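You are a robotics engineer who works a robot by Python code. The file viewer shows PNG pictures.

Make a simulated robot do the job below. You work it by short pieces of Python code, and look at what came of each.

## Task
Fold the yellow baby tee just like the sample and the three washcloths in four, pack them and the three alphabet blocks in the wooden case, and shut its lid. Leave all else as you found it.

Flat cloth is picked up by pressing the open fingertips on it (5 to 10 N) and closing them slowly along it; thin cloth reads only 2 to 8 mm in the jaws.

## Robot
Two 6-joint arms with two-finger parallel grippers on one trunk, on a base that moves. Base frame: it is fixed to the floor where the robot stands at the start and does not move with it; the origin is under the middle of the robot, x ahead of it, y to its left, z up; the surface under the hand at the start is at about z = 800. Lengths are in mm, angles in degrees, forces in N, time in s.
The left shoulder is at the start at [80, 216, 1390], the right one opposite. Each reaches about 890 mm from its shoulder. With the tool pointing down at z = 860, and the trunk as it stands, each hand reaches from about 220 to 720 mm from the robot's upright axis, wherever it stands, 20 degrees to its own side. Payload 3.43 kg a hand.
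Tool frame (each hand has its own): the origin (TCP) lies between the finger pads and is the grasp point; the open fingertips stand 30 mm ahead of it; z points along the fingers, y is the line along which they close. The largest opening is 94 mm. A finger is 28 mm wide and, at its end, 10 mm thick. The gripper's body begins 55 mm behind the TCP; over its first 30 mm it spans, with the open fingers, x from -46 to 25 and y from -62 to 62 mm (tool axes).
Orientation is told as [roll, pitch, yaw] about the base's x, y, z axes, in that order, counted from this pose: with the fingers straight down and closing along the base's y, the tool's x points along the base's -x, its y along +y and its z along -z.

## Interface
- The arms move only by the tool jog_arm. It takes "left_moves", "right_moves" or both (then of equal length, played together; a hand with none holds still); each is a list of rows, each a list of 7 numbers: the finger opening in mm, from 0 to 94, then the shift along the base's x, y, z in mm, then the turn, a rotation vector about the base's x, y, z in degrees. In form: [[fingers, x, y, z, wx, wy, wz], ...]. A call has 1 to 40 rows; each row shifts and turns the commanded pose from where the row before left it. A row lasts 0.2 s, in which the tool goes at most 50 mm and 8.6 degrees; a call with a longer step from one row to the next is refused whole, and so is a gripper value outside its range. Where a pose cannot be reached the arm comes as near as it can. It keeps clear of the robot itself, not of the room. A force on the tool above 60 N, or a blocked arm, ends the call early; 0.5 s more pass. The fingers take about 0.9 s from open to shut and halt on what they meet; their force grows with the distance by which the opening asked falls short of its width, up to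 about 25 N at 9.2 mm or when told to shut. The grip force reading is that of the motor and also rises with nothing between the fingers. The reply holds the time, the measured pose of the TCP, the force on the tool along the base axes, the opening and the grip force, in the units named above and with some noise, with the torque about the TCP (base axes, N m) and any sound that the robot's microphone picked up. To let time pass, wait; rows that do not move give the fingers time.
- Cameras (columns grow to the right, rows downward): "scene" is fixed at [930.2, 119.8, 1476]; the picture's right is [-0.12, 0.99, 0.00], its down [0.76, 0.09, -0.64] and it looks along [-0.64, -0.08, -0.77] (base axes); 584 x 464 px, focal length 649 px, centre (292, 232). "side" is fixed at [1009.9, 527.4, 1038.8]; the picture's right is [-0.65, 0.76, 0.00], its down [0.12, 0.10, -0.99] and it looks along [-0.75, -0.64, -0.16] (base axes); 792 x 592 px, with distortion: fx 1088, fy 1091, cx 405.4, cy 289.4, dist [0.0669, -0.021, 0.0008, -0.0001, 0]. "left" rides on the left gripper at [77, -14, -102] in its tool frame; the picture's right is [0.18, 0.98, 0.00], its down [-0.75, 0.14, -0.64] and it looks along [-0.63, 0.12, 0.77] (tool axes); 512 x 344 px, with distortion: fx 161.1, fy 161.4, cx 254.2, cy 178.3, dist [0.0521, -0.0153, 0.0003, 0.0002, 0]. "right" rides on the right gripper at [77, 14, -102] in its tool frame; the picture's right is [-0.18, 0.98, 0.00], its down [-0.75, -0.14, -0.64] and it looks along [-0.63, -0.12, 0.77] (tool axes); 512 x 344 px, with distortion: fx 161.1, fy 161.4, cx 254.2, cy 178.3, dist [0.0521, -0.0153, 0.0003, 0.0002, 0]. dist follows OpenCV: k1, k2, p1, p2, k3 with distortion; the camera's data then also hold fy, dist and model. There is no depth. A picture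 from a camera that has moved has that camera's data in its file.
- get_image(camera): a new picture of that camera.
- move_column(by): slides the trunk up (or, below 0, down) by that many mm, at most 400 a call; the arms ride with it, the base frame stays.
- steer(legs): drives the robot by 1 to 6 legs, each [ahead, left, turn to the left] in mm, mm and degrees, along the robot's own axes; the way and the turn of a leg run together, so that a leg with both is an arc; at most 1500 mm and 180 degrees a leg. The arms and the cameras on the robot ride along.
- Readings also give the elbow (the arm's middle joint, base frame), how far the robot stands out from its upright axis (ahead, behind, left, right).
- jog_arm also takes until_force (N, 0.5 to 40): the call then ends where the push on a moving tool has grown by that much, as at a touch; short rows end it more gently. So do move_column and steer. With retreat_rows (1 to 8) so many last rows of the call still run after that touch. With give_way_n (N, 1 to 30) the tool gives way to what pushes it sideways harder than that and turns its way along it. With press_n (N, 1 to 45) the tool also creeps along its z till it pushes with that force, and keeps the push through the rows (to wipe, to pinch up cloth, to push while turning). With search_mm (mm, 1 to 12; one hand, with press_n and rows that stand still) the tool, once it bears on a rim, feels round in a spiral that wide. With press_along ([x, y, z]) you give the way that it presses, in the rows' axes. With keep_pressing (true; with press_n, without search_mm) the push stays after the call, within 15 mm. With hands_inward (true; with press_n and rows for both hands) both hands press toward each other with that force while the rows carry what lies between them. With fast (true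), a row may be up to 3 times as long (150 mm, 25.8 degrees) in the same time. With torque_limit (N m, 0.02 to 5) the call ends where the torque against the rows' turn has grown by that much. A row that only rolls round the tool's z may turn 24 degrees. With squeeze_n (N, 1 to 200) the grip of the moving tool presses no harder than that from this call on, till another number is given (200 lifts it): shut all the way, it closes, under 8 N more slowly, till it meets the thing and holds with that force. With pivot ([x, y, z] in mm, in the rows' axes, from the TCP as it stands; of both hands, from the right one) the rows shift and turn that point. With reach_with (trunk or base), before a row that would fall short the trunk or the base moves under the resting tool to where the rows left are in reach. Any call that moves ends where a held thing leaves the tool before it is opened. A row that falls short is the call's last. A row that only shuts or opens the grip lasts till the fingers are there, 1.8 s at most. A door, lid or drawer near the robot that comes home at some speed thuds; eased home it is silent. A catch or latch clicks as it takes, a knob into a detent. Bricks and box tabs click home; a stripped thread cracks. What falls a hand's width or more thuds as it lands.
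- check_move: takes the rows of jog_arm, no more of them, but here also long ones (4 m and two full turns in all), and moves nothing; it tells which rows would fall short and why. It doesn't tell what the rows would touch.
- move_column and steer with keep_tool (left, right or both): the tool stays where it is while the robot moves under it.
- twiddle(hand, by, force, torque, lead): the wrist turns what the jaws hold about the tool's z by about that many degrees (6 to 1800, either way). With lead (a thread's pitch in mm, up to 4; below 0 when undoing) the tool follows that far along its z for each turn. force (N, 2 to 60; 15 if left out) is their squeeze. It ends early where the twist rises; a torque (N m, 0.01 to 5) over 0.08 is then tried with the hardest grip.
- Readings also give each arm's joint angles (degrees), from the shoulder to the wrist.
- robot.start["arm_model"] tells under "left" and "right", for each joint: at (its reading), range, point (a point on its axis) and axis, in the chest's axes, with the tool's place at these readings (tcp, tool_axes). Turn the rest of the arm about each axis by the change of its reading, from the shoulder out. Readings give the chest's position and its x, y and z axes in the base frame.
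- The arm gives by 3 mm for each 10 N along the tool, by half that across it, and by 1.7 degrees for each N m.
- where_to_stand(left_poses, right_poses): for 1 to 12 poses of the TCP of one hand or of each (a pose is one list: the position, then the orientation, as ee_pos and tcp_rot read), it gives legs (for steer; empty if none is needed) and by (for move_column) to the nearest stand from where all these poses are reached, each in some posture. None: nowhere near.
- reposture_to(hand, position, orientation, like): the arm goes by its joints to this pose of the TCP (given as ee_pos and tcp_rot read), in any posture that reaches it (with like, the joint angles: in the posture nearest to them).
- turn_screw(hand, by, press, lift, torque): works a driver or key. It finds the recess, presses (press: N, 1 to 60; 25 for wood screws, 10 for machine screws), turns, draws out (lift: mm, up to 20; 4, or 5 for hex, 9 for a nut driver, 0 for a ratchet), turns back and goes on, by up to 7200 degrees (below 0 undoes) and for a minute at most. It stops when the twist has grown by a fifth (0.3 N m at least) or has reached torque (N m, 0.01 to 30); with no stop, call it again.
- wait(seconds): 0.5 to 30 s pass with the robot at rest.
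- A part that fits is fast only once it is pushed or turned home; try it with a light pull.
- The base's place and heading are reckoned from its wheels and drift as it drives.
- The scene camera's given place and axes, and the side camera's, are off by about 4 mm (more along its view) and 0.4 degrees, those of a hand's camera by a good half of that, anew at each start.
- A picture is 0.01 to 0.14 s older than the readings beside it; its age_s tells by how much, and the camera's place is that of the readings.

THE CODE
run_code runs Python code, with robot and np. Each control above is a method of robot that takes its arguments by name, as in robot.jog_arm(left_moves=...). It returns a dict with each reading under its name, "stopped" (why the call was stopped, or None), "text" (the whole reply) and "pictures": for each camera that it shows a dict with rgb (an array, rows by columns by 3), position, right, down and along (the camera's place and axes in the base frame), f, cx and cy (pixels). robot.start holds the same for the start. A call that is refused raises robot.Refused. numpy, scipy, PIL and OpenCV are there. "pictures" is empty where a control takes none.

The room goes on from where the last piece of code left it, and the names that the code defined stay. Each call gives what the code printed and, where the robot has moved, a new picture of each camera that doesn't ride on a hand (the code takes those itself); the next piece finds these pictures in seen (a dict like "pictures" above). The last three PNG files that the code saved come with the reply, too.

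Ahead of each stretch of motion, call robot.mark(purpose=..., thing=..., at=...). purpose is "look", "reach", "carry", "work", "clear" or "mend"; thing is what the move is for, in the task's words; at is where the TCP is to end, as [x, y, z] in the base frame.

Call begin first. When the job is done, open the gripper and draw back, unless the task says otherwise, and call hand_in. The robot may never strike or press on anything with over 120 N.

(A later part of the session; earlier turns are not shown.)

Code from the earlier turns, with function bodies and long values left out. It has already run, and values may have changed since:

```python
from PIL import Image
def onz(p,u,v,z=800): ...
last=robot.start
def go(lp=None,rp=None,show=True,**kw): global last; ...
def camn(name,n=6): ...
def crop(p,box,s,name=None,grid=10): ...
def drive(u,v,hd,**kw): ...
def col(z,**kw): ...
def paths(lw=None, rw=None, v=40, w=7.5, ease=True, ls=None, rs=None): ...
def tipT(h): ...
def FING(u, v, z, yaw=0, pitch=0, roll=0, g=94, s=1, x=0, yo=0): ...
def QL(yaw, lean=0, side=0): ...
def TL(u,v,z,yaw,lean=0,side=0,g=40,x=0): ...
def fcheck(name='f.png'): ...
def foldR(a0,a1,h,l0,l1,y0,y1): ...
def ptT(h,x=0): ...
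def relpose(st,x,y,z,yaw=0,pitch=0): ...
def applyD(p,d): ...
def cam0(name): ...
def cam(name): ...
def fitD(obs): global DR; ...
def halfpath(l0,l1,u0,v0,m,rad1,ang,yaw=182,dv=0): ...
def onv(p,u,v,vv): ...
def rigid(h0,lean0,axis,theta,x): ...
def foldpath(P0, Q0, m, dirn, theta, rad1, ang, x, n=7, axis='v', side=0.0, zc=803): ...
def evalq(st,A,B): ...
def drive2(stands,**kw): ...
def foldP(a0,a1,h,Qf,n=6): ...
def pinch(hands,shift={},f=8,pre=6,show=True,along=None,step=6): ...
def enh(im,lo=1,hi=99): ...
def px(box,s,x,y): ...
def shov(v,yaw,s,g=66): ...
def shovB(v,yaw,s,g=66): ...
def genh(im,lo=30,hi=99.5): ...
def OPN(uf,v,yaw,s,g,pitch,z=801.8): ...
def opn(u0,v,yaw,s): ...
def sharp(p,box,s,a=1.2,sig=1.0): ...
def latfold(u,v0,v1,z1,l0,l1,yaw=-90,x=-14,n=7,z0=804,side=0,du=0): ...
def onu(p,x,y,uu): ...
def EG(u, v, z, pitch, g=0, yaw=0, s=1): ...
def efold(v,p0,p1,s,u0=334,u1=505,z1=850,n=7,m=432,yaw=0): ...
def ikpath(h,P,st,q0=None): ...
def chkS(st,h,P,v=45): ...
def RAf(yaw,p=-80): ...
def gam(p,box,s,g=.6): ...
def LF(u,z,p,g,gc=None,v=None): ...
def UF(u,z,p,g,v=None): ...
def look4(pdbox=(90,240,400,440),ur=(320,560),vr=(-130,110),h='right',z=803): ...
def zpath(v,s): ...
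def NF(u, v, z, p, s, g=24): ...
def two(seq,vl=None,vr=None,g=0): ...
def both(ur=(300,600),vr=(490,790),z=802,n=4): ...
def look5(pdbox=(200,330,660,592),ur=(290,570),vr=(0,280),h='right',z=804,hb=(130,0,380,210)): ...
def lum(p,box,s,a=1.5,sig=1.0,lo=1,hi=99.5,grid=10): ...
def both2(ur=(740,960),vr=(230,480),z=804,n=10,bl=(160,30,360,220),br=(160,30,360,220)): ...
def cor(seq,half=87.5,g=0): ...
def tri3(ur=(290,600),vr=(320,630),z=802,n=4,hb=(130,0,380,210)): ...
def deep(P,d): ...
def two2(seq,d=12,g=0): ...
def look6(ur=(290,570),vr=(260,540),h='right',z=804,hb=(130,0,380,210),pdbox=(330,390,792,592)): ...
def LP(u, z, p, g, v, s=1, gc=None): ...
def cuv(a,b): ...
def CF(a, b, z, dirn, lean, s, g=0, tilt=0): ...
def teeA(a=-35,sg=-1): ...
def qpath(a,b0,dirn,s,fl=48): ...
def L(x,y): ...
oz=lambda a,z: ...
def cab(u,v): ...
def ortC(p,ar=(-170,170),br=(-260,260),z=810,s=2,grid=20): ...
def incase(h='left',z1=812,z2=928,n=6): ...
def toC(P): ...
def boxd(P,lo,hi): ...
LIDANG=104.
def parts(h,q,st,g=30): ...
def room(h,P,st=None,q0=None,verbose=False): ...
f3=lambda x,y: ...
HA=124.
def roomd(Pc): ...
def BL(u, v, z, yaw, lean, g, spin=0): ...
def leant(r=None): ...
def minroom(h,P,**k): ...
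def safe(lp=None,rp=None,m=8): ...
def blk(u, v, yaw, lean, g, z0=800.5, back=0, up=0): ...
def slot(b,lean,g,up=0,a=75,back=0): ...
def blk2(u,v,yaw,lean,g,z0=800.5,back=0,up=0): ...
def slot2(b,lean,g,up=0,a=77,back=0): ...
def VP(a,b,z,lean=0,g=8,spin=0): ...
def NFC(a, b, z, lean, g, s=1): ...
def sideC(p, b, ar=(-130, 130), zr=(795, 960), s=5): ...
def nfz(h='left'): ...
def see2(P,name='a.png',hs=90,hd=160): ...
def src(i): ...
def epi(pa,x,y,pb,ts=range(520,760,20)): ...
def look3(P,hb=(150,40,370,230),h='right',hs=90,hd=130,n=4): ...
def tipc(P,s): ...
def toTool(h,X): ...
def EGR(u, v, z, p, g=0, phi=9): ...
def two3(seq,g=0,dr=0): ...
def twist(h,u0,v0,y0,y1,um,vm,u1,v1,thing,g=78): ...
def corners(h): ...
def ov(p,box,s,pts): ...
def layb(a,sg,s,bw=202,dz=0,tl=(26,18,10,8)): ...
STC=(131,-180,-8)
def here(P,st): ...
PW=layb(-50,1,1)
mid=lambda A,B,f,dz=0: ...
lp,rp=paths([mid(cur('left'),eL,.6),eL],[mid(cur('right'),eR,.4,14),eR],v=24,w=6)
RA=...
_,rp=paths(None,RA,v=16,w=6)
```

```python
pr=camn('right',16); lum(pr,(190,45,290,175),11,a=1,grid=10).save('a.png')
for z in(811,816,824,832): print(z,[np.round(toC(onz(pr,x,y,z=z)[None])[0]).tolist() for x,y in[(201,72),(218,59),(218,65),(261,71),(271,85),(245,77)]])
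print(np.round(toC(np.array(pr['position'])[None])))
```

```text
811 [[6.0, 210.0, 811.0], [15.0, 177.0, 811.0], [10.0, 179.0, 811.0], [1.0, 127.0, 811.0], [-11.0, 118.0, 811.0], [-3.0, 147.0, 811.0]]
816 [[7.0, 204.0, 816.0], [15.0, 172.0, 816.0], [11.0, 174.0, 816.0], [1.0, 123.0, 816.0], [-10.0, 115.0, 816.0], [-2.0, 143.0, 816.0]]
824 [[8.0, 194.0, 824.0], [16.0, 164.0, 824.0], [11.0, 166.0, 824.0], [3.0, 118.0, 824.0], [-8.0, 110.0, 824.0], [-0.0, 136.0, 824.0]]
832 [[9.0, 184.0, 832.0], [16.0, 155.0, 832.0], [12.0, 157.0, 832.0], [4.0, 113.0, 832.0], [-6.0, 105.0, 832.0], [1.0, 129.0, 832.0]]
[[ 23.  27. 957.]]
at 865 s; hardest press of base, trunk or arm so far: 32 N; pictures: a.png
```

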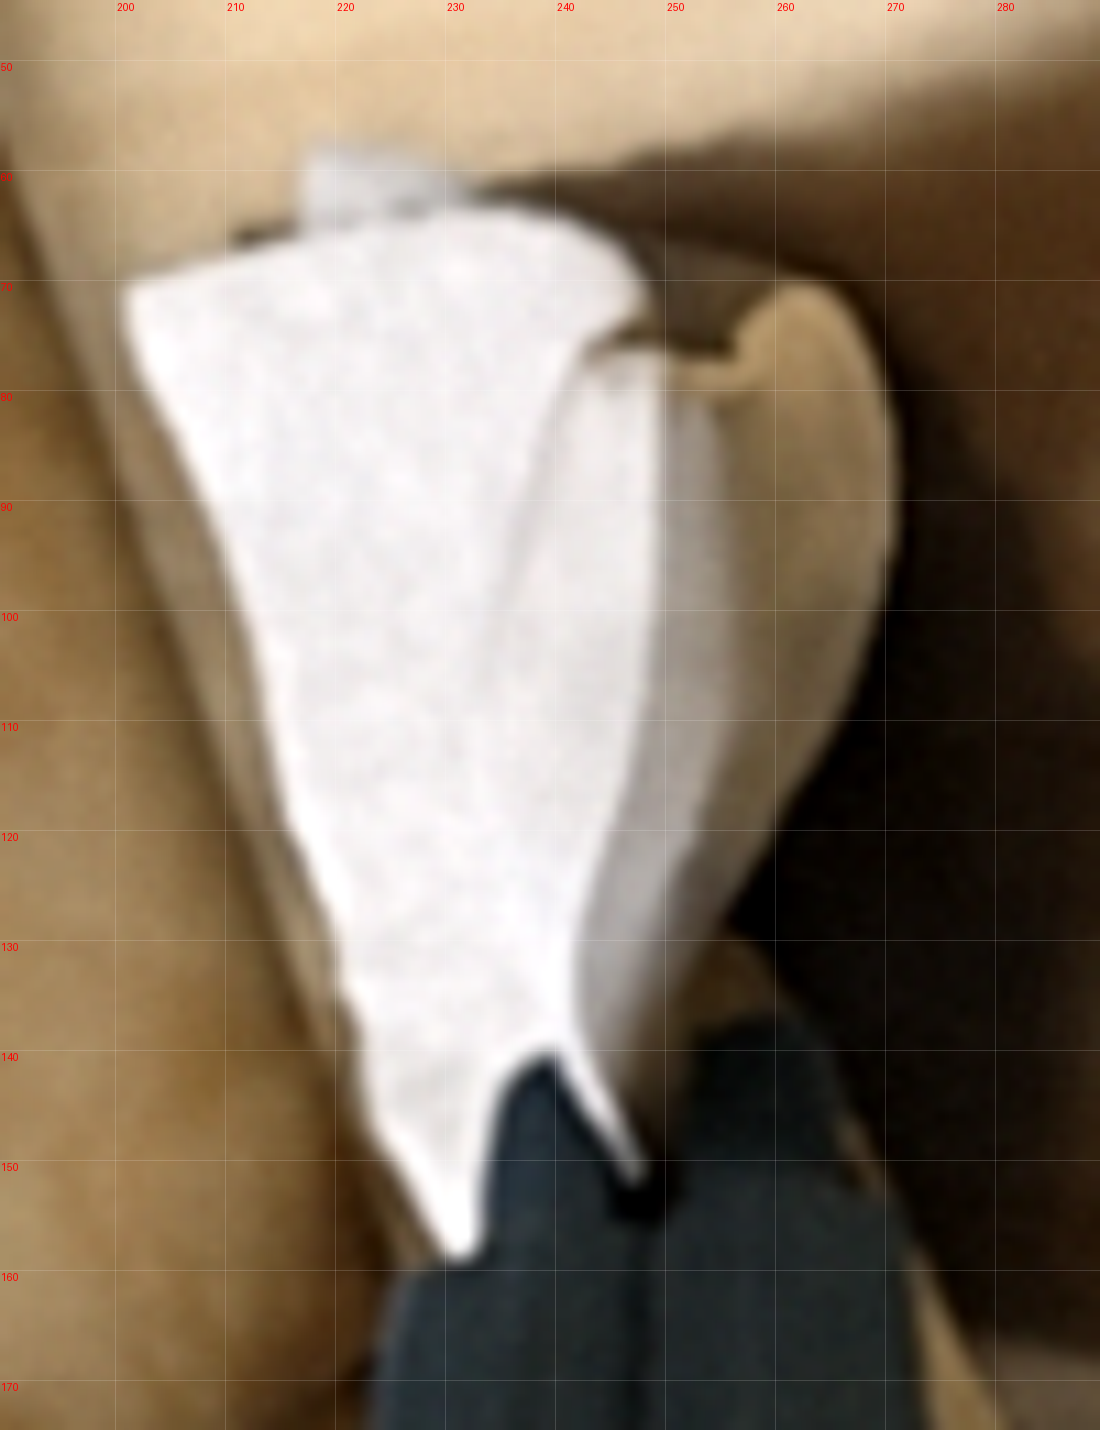

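```python
A_=-53
r1=[CF(A_,b,z,90,l,1,0) for b,z,l in[(105,854,36.5),(96,848,38),(89,842,39.5),(87,839,40)]]
r2=[CF(A_,b,z,90,l,1,g) for b,z,l,g in[(91,842,40,18),(93,846,38,22),(88,853,34,24),(80,866,29,28),(76,884,25,30),(78,910,22,30)]]
_,r3=paths(None,[CF(A_+8,92,960,88,20,1,30,5),CF(A_+14,95,1010,80,22,1,30,10)],v=30,rs=r2[-1])
if safe(None,r1+r2+r3):
    go(None,r1,show=False)
    robot.mark(purpose='clear',thing='white washcloth',at=r3[-1][0].tolist())
    go(None,r2+r3); print(leant()); pr=camn('right',8)
    im=Image.new('RGB',(1900,1300)); im.paste(crop(pr,(190,0,430,220),5,None,0),(0,0)); im.paste(ortC(pr,(-140,120),(20,240),z=820,s=3),(1220,0)); im.save('a.png')
```

```text
rows 15 ik err 0.0 gap 224 []
right room 3 (0, 22, 'wrist', 'front') maxerr 0
t 869.5 stopped None base [73.1, -211.2, -27.0] chest [74.5, -215.1, 1263.0]
  left [650.9, -83.9, 1028.7] [44.9, -0.1, -109.0] F [0.5, -0.9, 0.2] w 6.3 gf 15.1 q [31.7, 8.6, 0.0, 143.6, 17.6, -109.0, -101.4]
  right [679.6, -400.4, 1036.5] [-23.8, 9.8, 143.0] F [-1.4, 0.2, -0.7] w 28.2 gf 0.0 q [-26.5, 47.1, 0.0, 83.4, 14.1, -107.9, -138.4]
[]
at 869 s; hardest press of base, trunk or arm so far: 32 N; pictures: scene, side, a.png
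```

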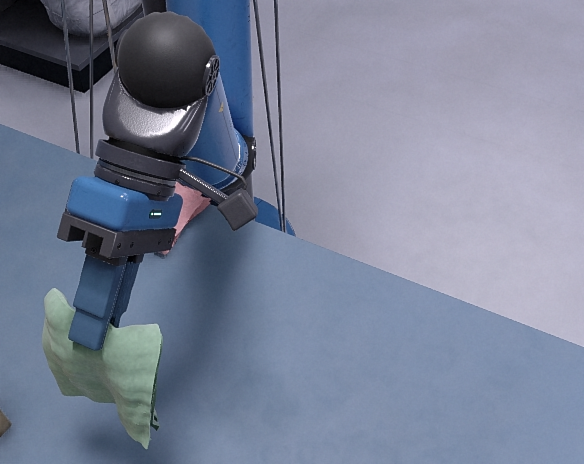

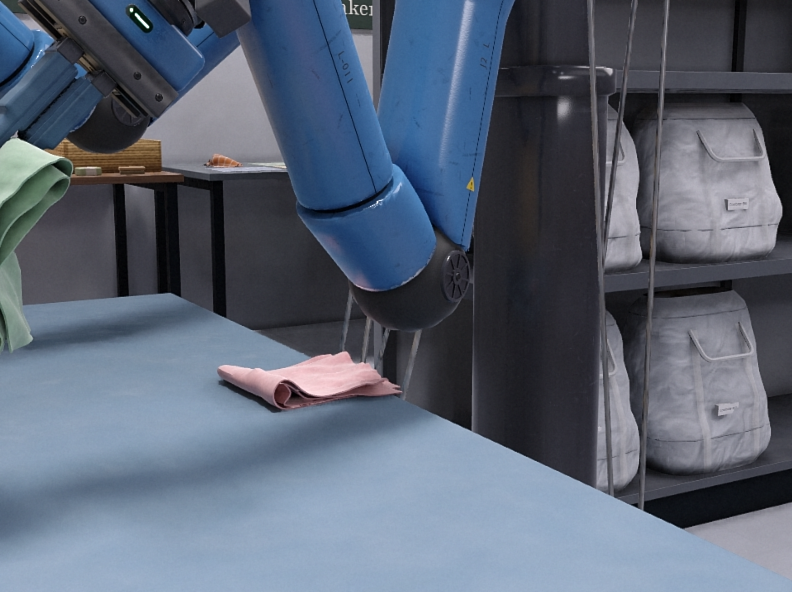

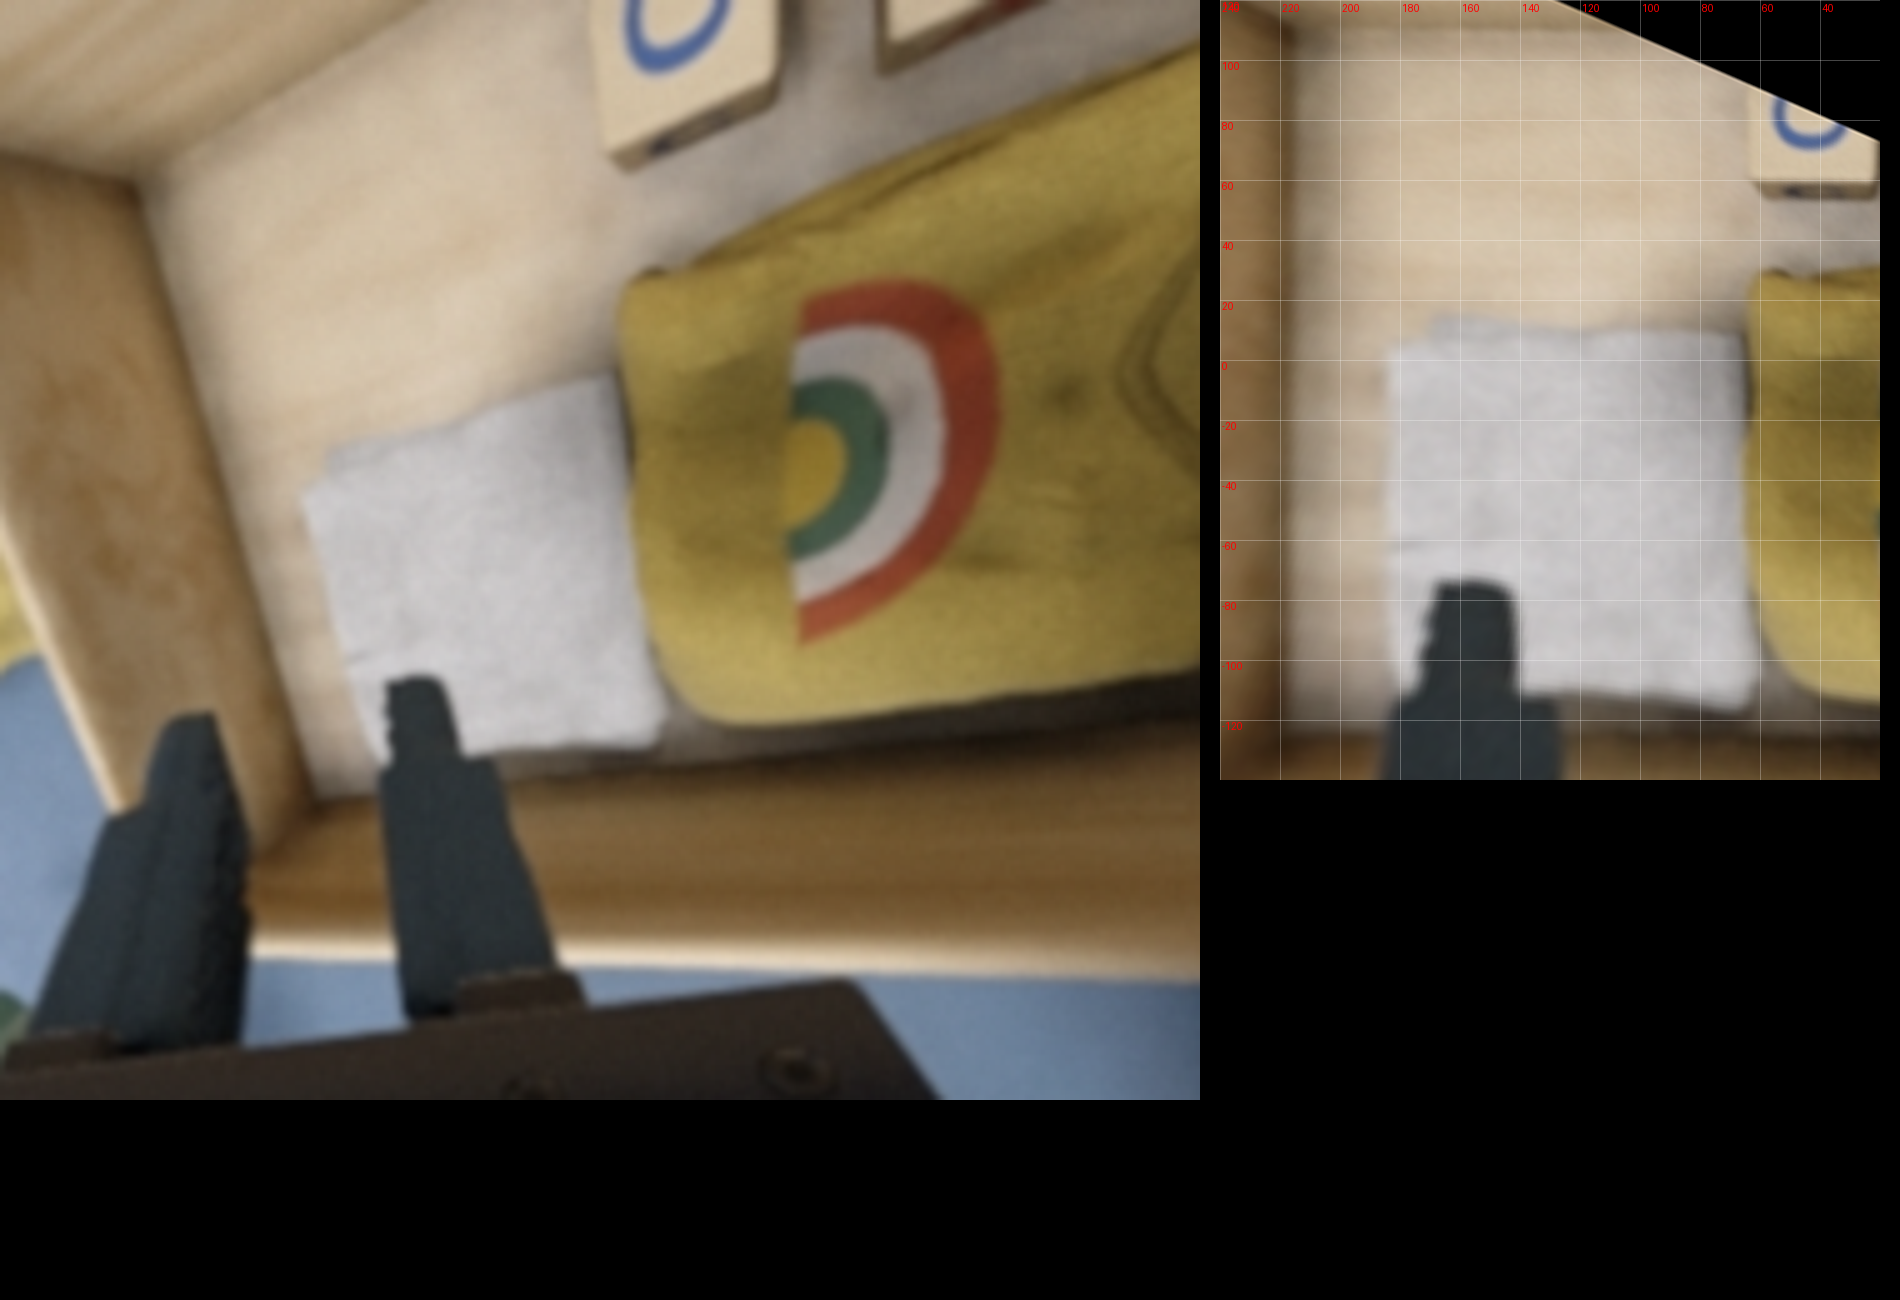

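```python
RA=[CF(-60,-20,1050,55,30,1,30,12),CF(-95,-170,1065,15,38,1,30,2),EG(640,-520,1055,-44,30,-14,1),EG(612,-580,1035,-46,30,-16,1)]
LA=[EG(695,85,1065,-46,0,-8,-1),CF(-55,150,1088,-28,41,-1,0,3),CF(-30,0,1088,-55,34,-1,0,12),CF(-20,-135,1075,-78,27,-1,0,17)]
lp,rp=paths(LA,RA,v=28,w=6.5)
if safe(lp,rp):
    robot.mark(purpose='carry',thing='green washcloth',at=CF(-15,-96,842,-90,40,-1)[0].tolist())
    go(lp,rp); print(leant()); pl=incase('left',815,935); pr=camn('right',6); Image.fromarray(pr['rgb']).resize((1024,688),Image.BICUBIC).save('b.png')
```

```text
rows 23 ik err 14.9 gap 188 [(3, 6, 0), (4, 8, 0), (5, 11, 0), (6, 11, 0), (7, 11, 0), (8, 9, 4), (9, 6, 8), (10, 3, 12), (11, 1, 15), (12, 0, 15), (13, 0, 14), (14, 0, 12), (15, 0, 10), (16, 0, 7), (17, 0, 4)]
left hand would fall short: row 4, 6 (row 4: joint 5 at its end (1 is at the shoulder); short by 19.0 mm and 2.0 degrees; the last pose is in reach with the trunk moved by 200.0 mm; with reach_with the robot looks for a place from which the rows are in reach)
right hand would fall short: row 9, 10, 11, 13 (row 9: joint 5 at its end (1 is at the shoulder); short by 12.0 mm and 3.0 degrees; another posture of the arm reaches the last pose; with reach_with the robot looks for a place from which the rows are in reach)
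left room 0 (0, 58, 'upper', 'table') maxerr 11
right room 22 (0, 66, 'upper', 'table') maxerr 15
at 869 s; hardest press of base, trunk or arm so far: 32 N; pictures: scene, side
```

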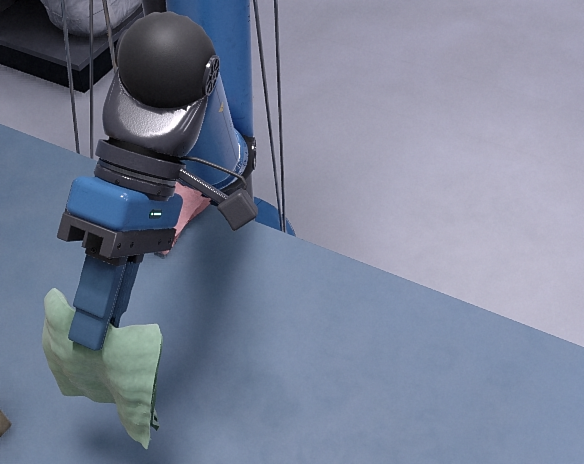

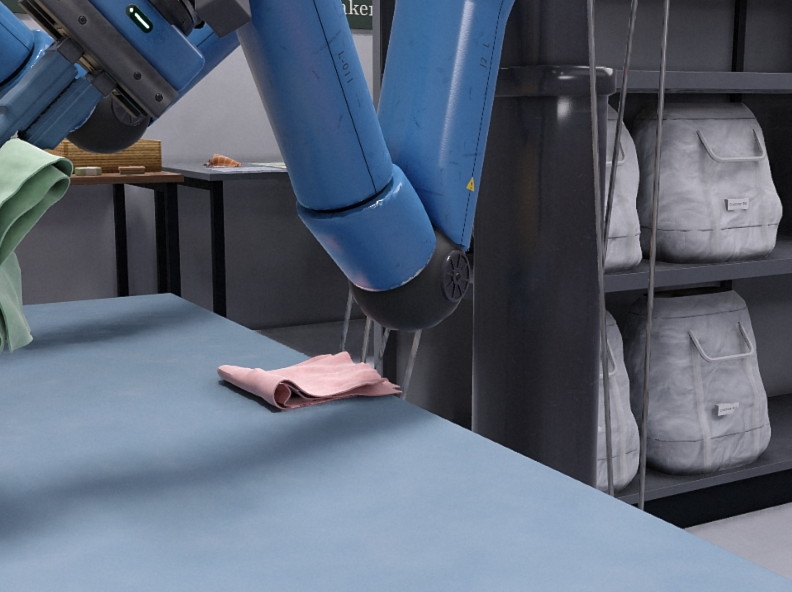

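```python
RA=[CF(-58,-20,1022,55,30,1,30,13),CF(-90,-170,1026,15,41,1,30,2),EG(655,-510,1022,-47,30,-14,1),EG(625,-585,1015,-47,30,-16,1)]
LA=[EG(705,85,1050,-50,0,-8,-1),CF(-50,150,1070,-28,43,-1,0,4),CF(-28,0,1072,-55,34,-1,0,13),CF(-20,-135,1066,-78,27,-1,0,16)]
lp,rp=paths(LA,RA,v=28,w=6.5)
if safe(lp,rp):
    robot.mark(purpose='carry',thing='green washcloth',at=CF(-15,-96,842,-90,40,-1)[0].tolist())
    go(lp,rp); print(leant()); pl=incase('left',815,935); pr=camn('right',6); Image.fromarray(pr['rgb']).resize((1024,688),Image.BICUBIC).save('b.png')
```

```text
rows 22 ik err 0.0 gap 188 []
left room 0 (0, 57, 'upper', 'table') maxerr 0
right room 19 (0, 61, 'upper', 'table') maxerr 0
t 874.4 stopped None base [73.1, -211.2, -27.0] chest [74.6, -215.1, 1263.0]
  left [602.0, -590.8, 1089.9] [30.6, 15.6, 166.2] F [-0.1, 1.4, -1.4] w 4.2 gf 13.8 q [-24.3, 48.6, 0.0, 89.0, 15.9, -106.1, -138.1]
  right [376.4, -746.8, 1034.7] [-47.0, -0.1, 54.3] F [1.7, 1.5, 3.1] w 28.2 gf 0.1 q [19.5, 11.9, 0.0, 138.8, 8.1, -104.0, -95.3]
[]
at 875 s; hardest press of base, trunk or arm so far: 32 N; pictures: scene, side, a.png, b.png
```

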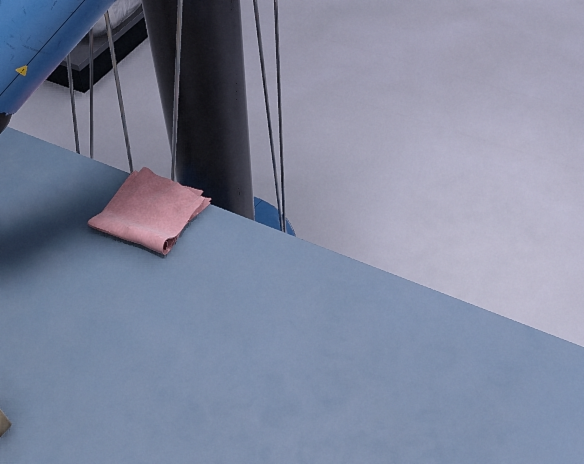

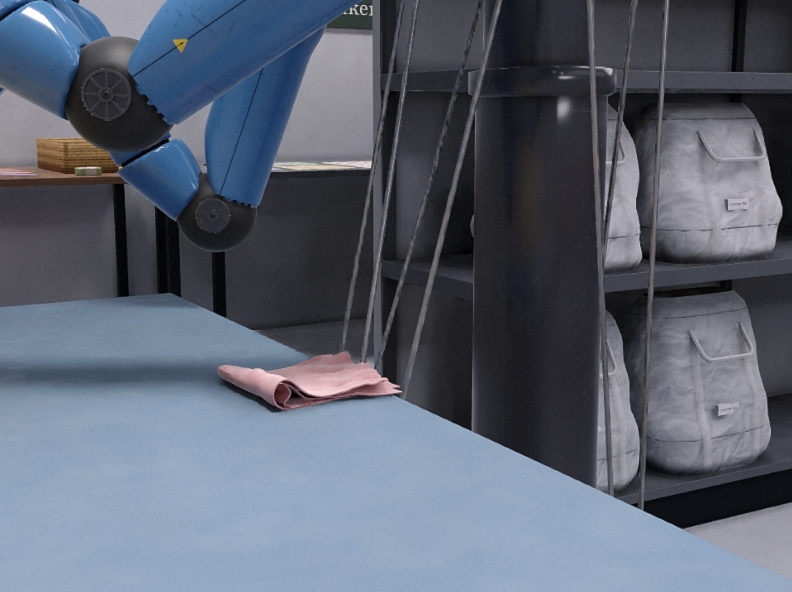

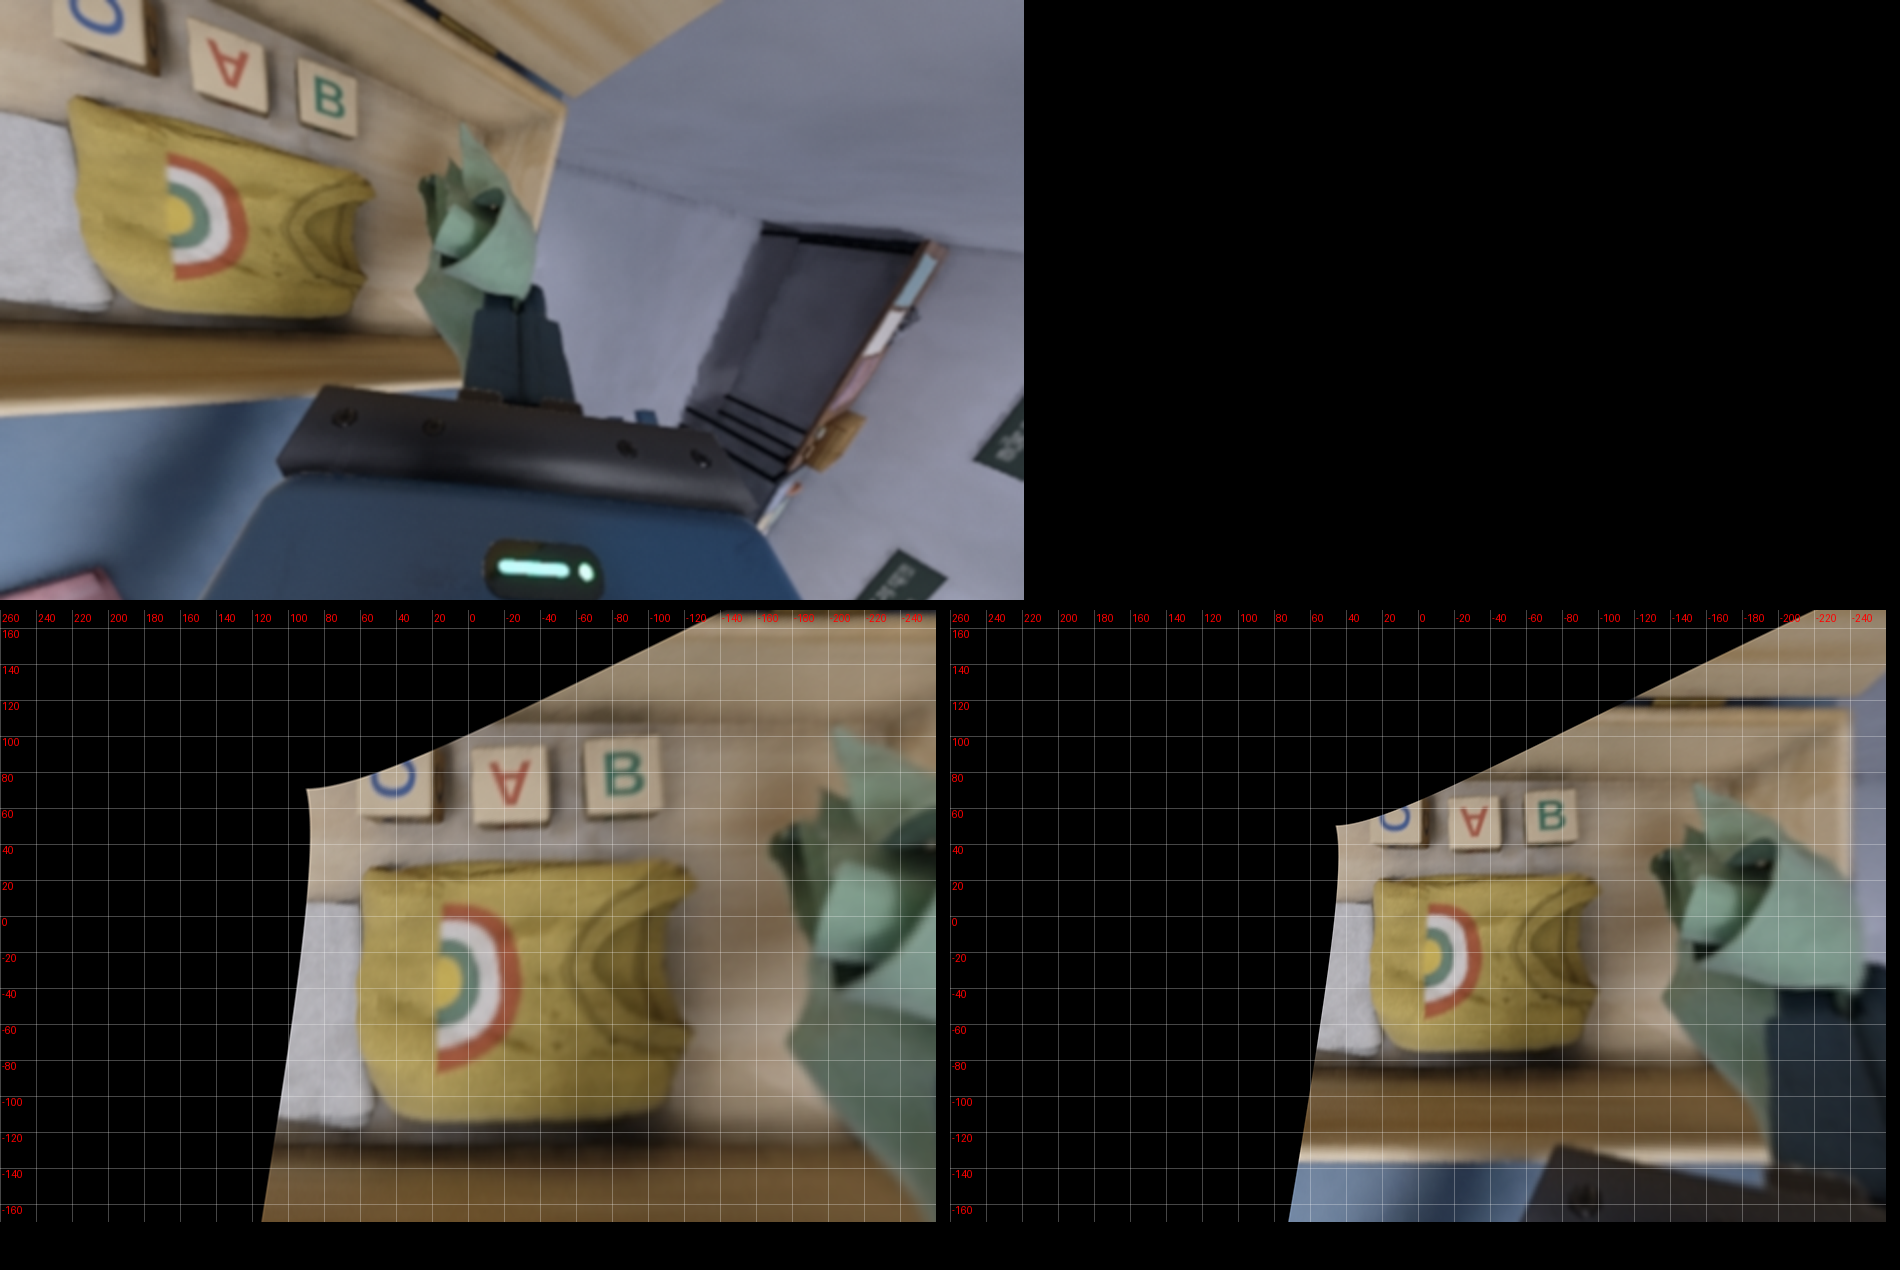

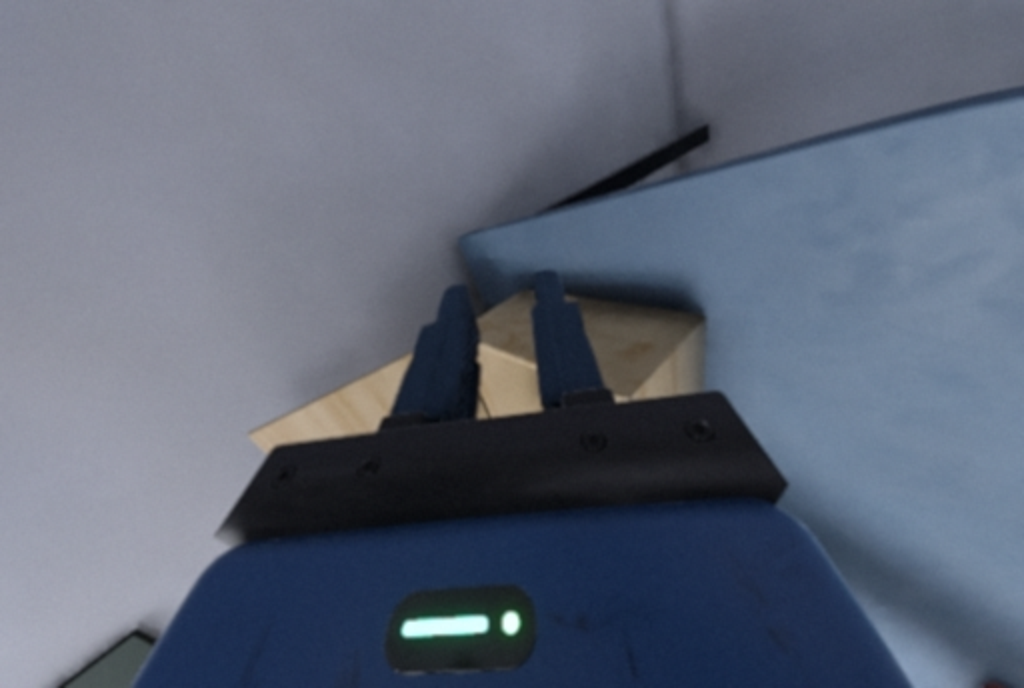

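```python
pl=camn('left',16); lum(pl,(195,50,295,200),8,a=1,grid=10).save('a.png'); crop(pl,(195,50,295,200),8,None,10).save('b.png'); print(last['left_grip_width'])
```

```text
4.2
at 875 s; hardest press of base, trunk or arm so far: 32 N; pictures: a.png, b.png
```

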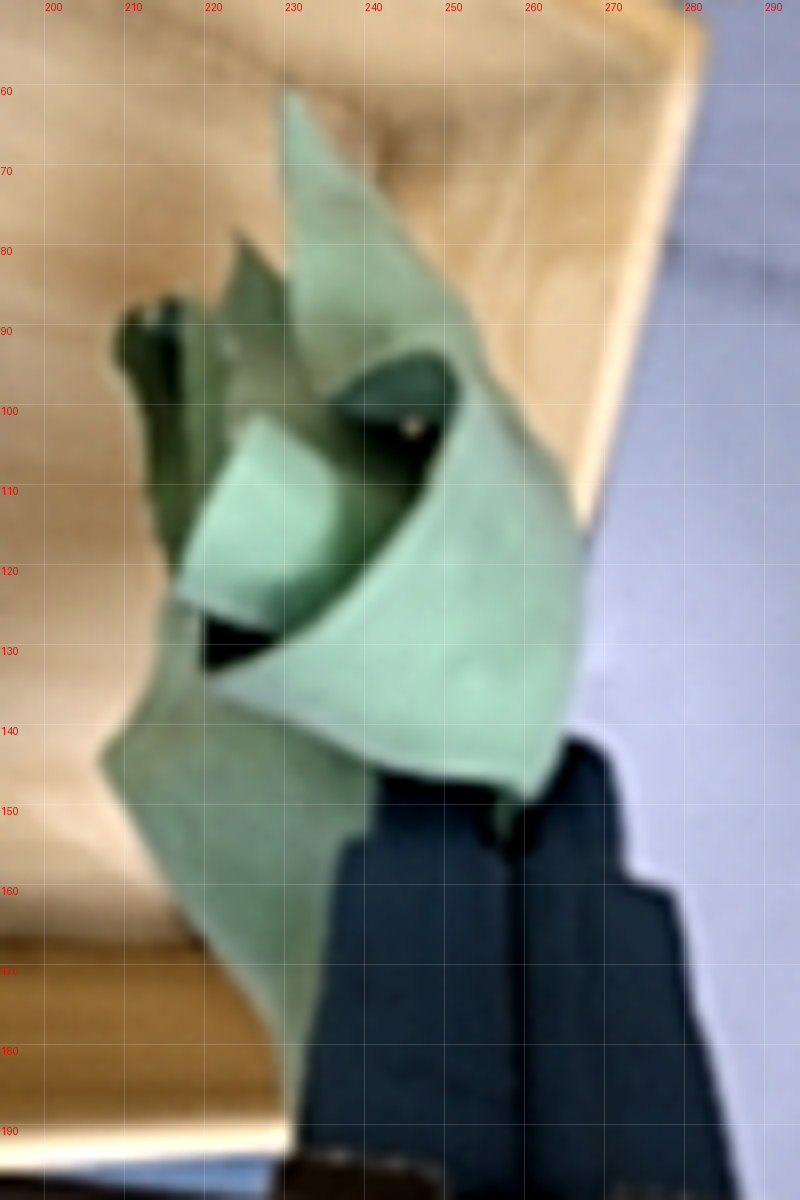

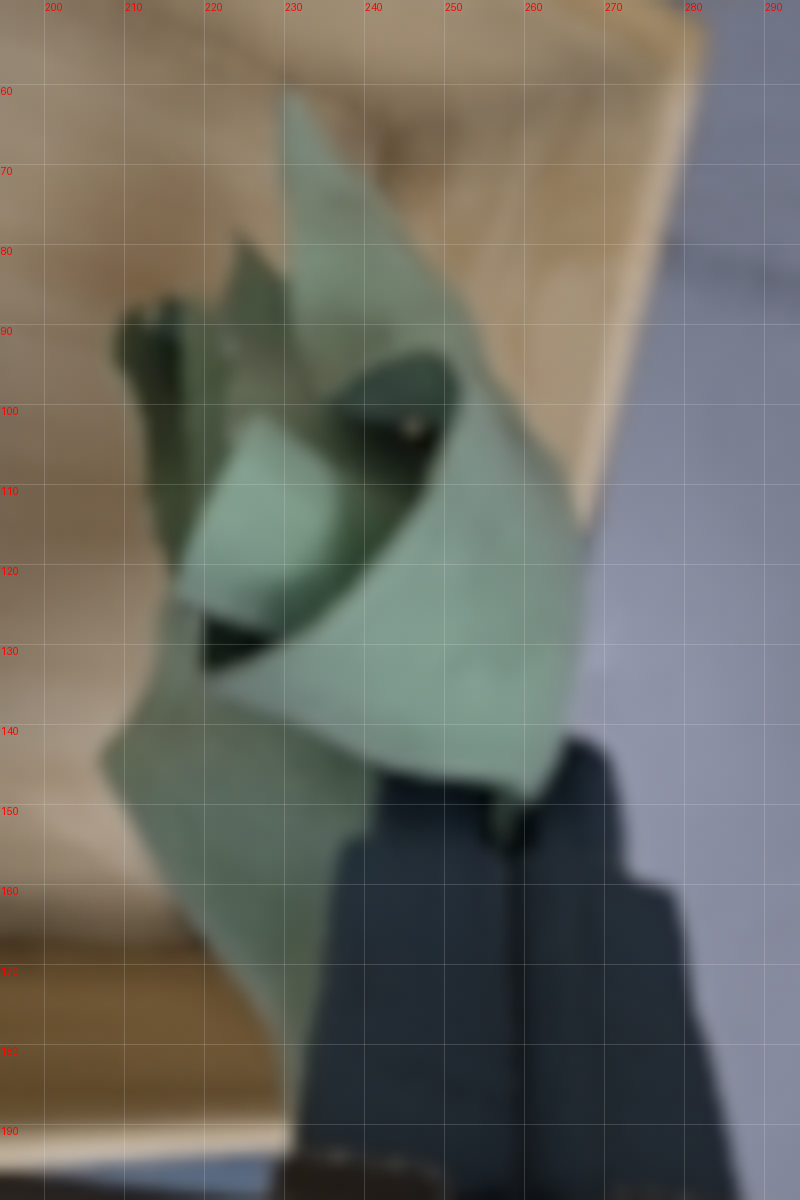

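```python
LA=[CF(-26,-150,1040,-86,23,-1,0,13),CF(-32,-172,995,-90,18,-1,0,9),CF(-36,-194,944,-90,15,-1,0,4)]
lp,_=paths(LA,None,v=20,w=6)
if safe(lp,None):
    go(lp,None); print(leant()); pl=camn('left',8)
    im=Image.new('RGB',(1900,1300)); im.paste(crop(pl,(90,0,330,220),5,None,20),(0,0)); im.paste(ortC(pl,(-140,120),(-270,-50),z=812,s=2.4),(1220,0)); im.paste(ortC(pl,(-140,120),(-270,-50),z=935,s=2.4),(1220,640)); im.save('a.png')
```

```text
rows 8 ik err 0.0 gap 132 []
left room 7 (0, 19, 'fing', 'rwall') maxerr 0
t 877.2 stopped None base [73.1, -211.2, -27.0] chest [74.4, -215.5, 1263.0]
  left [566.3, -645.7, 972.5] [14.9, 3.9, 153.3] F [-0.2, 0.5, 1.0] w 4.2 gf 13.6 q [-31.0, 55.6, 0.0, 55.7, 10.9, -100.0, -146.3]
  right [376.2, -747.1, 1034.6] [-47.0, -0.1, 54.3] F [2.0, 1.1, 3.0] w 28.2 gf 0.0 q [19.4, 11.9, 0.0, 138.8, 8.1, -104.1, -95.3]
[]
at 878 s; hardest press of base, trunk or arm so far: 32 N; pictures: scene, side, a.png
```

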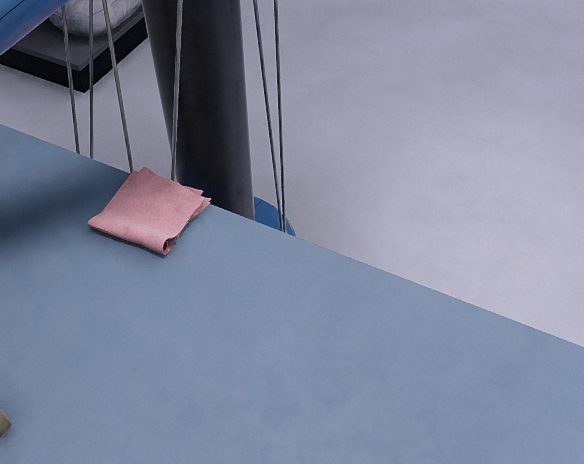

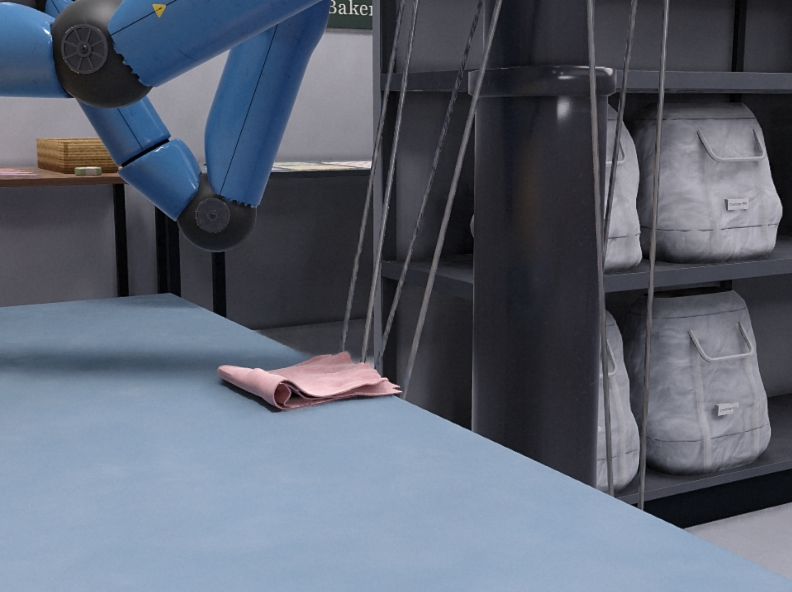

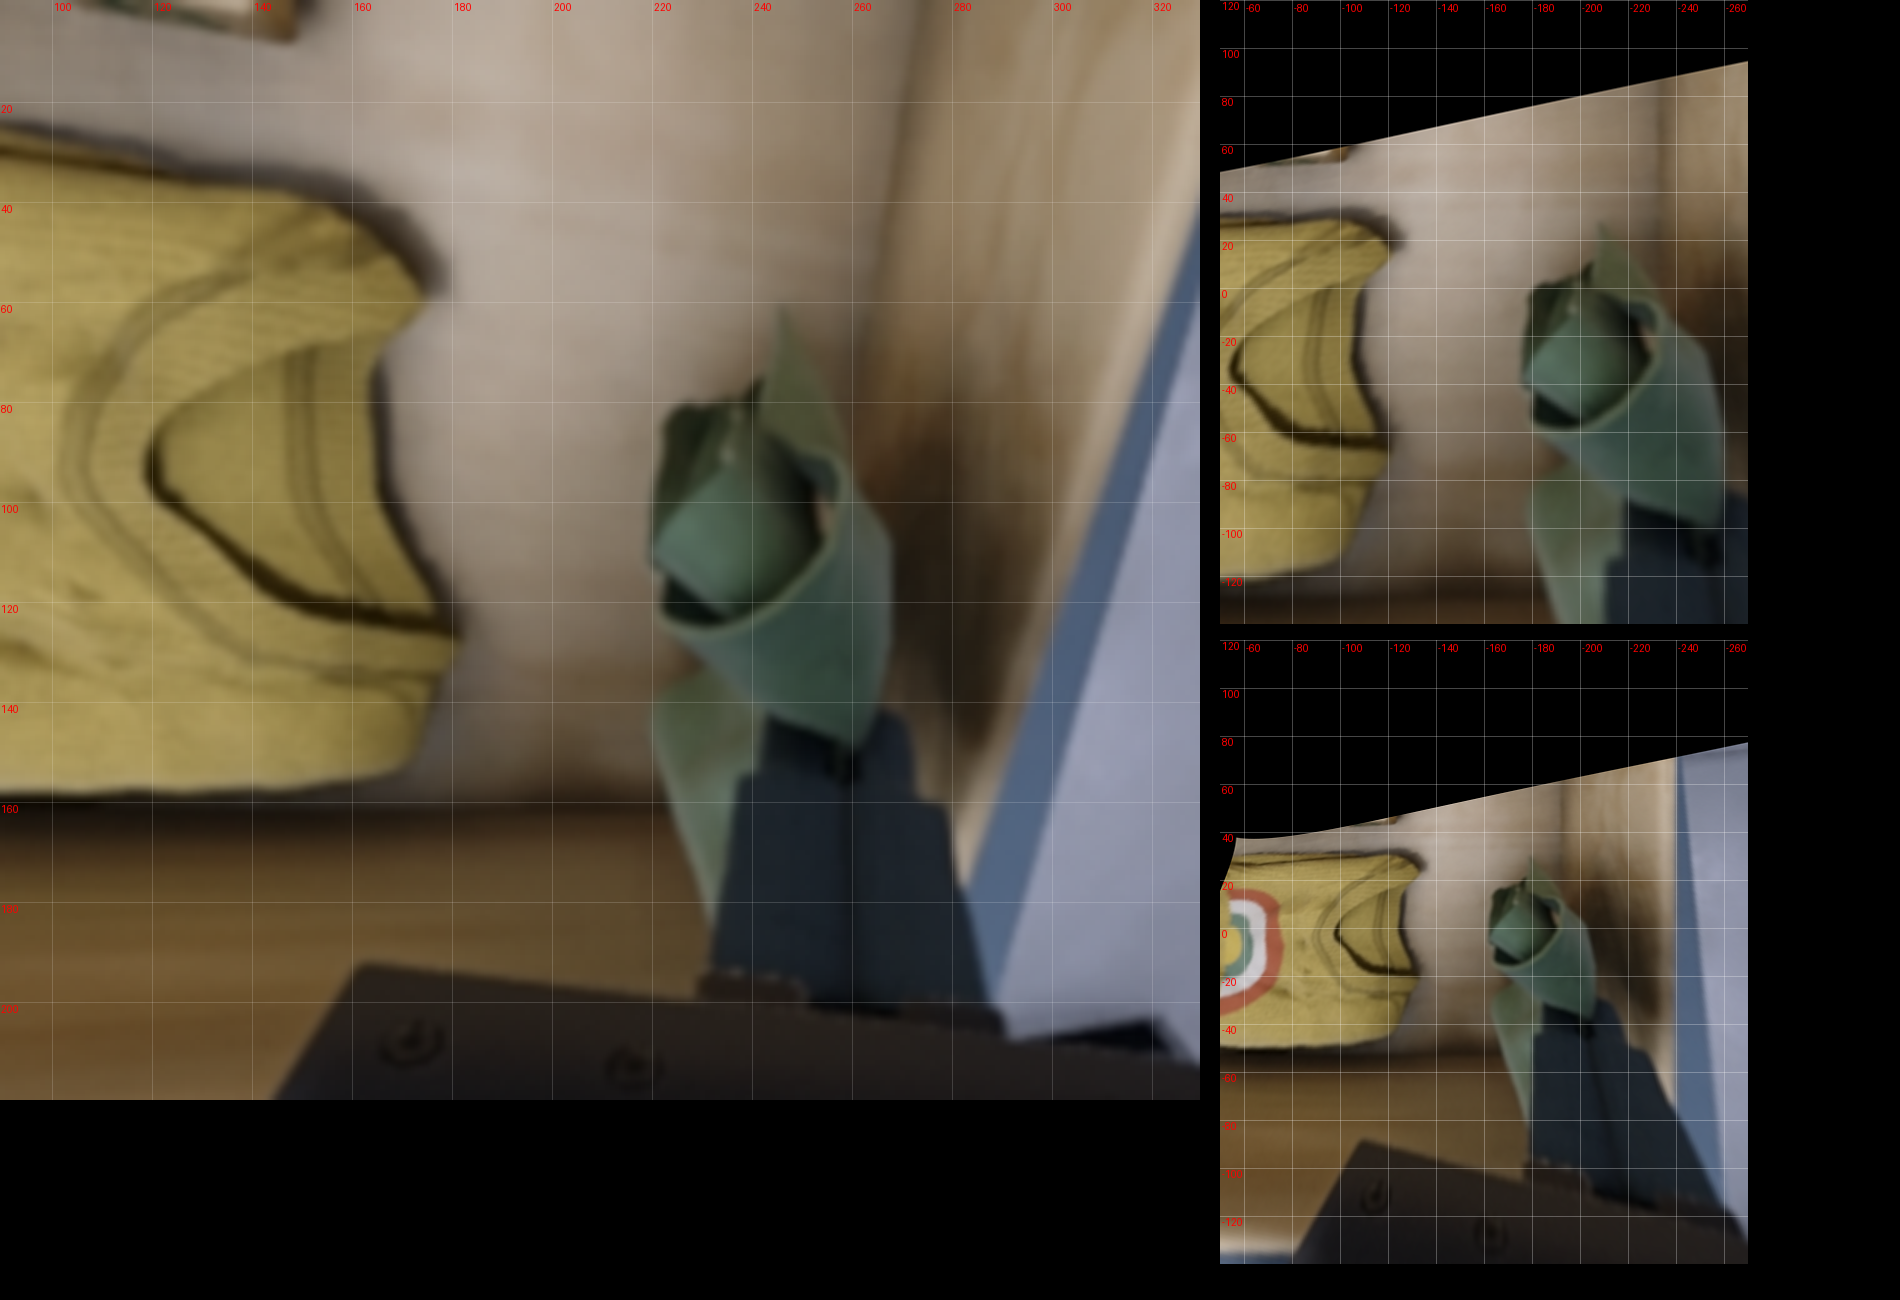

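```python
def roomd(Pc):
    D={'front':boxd(Pc,(-134,-240,800),(-124,229.5,935)),'back':boxd(Pc,(108,-240,800),(118,229.5,935)),
       'lwall':boxd(Pc,(-134,220,800),(118,229.5,935)),'rwall':boxd(Pc,(-134,-240,800),(118,-230,935))}
    an=np.radians(LIDANG); e=np.array([-np.cos(an),0,np.sin(an)]); n=np.array([-np.sin(an),0,-np.cos(an)])
    d=Pc-np.array([HA,0,937]); L=np.c_[d@e,d[:,1],d@n]
    D['lid']=boxd(L,(0,-243,-8),(262,233,2))
    return D
LA=[CF(-36,-b,z,-90,l,-1,0,t) for b,z,l,t in[(211,932,14,3),(208,920,15,2),(190,907,20,1),(166,892,26,0),(143,877,31,0),(126,864,35,0)]]
lp,_=paths(LA,None,v=16,w=6)
if safe(lp,None,m=6):
    go(lp,None); print(leant()); pl=camn('left',12)
    im=Image.new('RGB',(1900,1300)); im.paste(lum(pl,(170,20,350,200),6,a=1,grid=20),(0,0)); im.paste(ortC(pl,(-140,120),(-260,-40),z=816,s=3),(1220,0)); im.save('a.png')
```

```text
rows 10 ik err 0.0 gap 116 []
left room 1 (0, 10, 'fing', 'rwall') maxerr 0
t 880.8 stopped None base [73.1, -211.2, -27.0] chest [74.3, -215.7, 1263.0]
  left [603.0, -577.4, 888.2] [34.7, -0.2, 153.6] F [0.4, -0.6, 2.3] w 4.2 gf 14.8 q [-18.2, 41.3, 0.0, 62.9, 32.7, -91.5, -156.6]
  right [376.2, -747.3, 1034.6] [-47.0, -0.1, 54.3] F [-0.9, 0.8, 2.6] w 28.2 gf 0.0 q [19.4, 11.9, 0.0, 138.8, 8.1, -104.1, -95.3]
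[]
at 881 s; hardest press of base, trunk or arm so far: 32 N; pictures: scene, side, a.png
```

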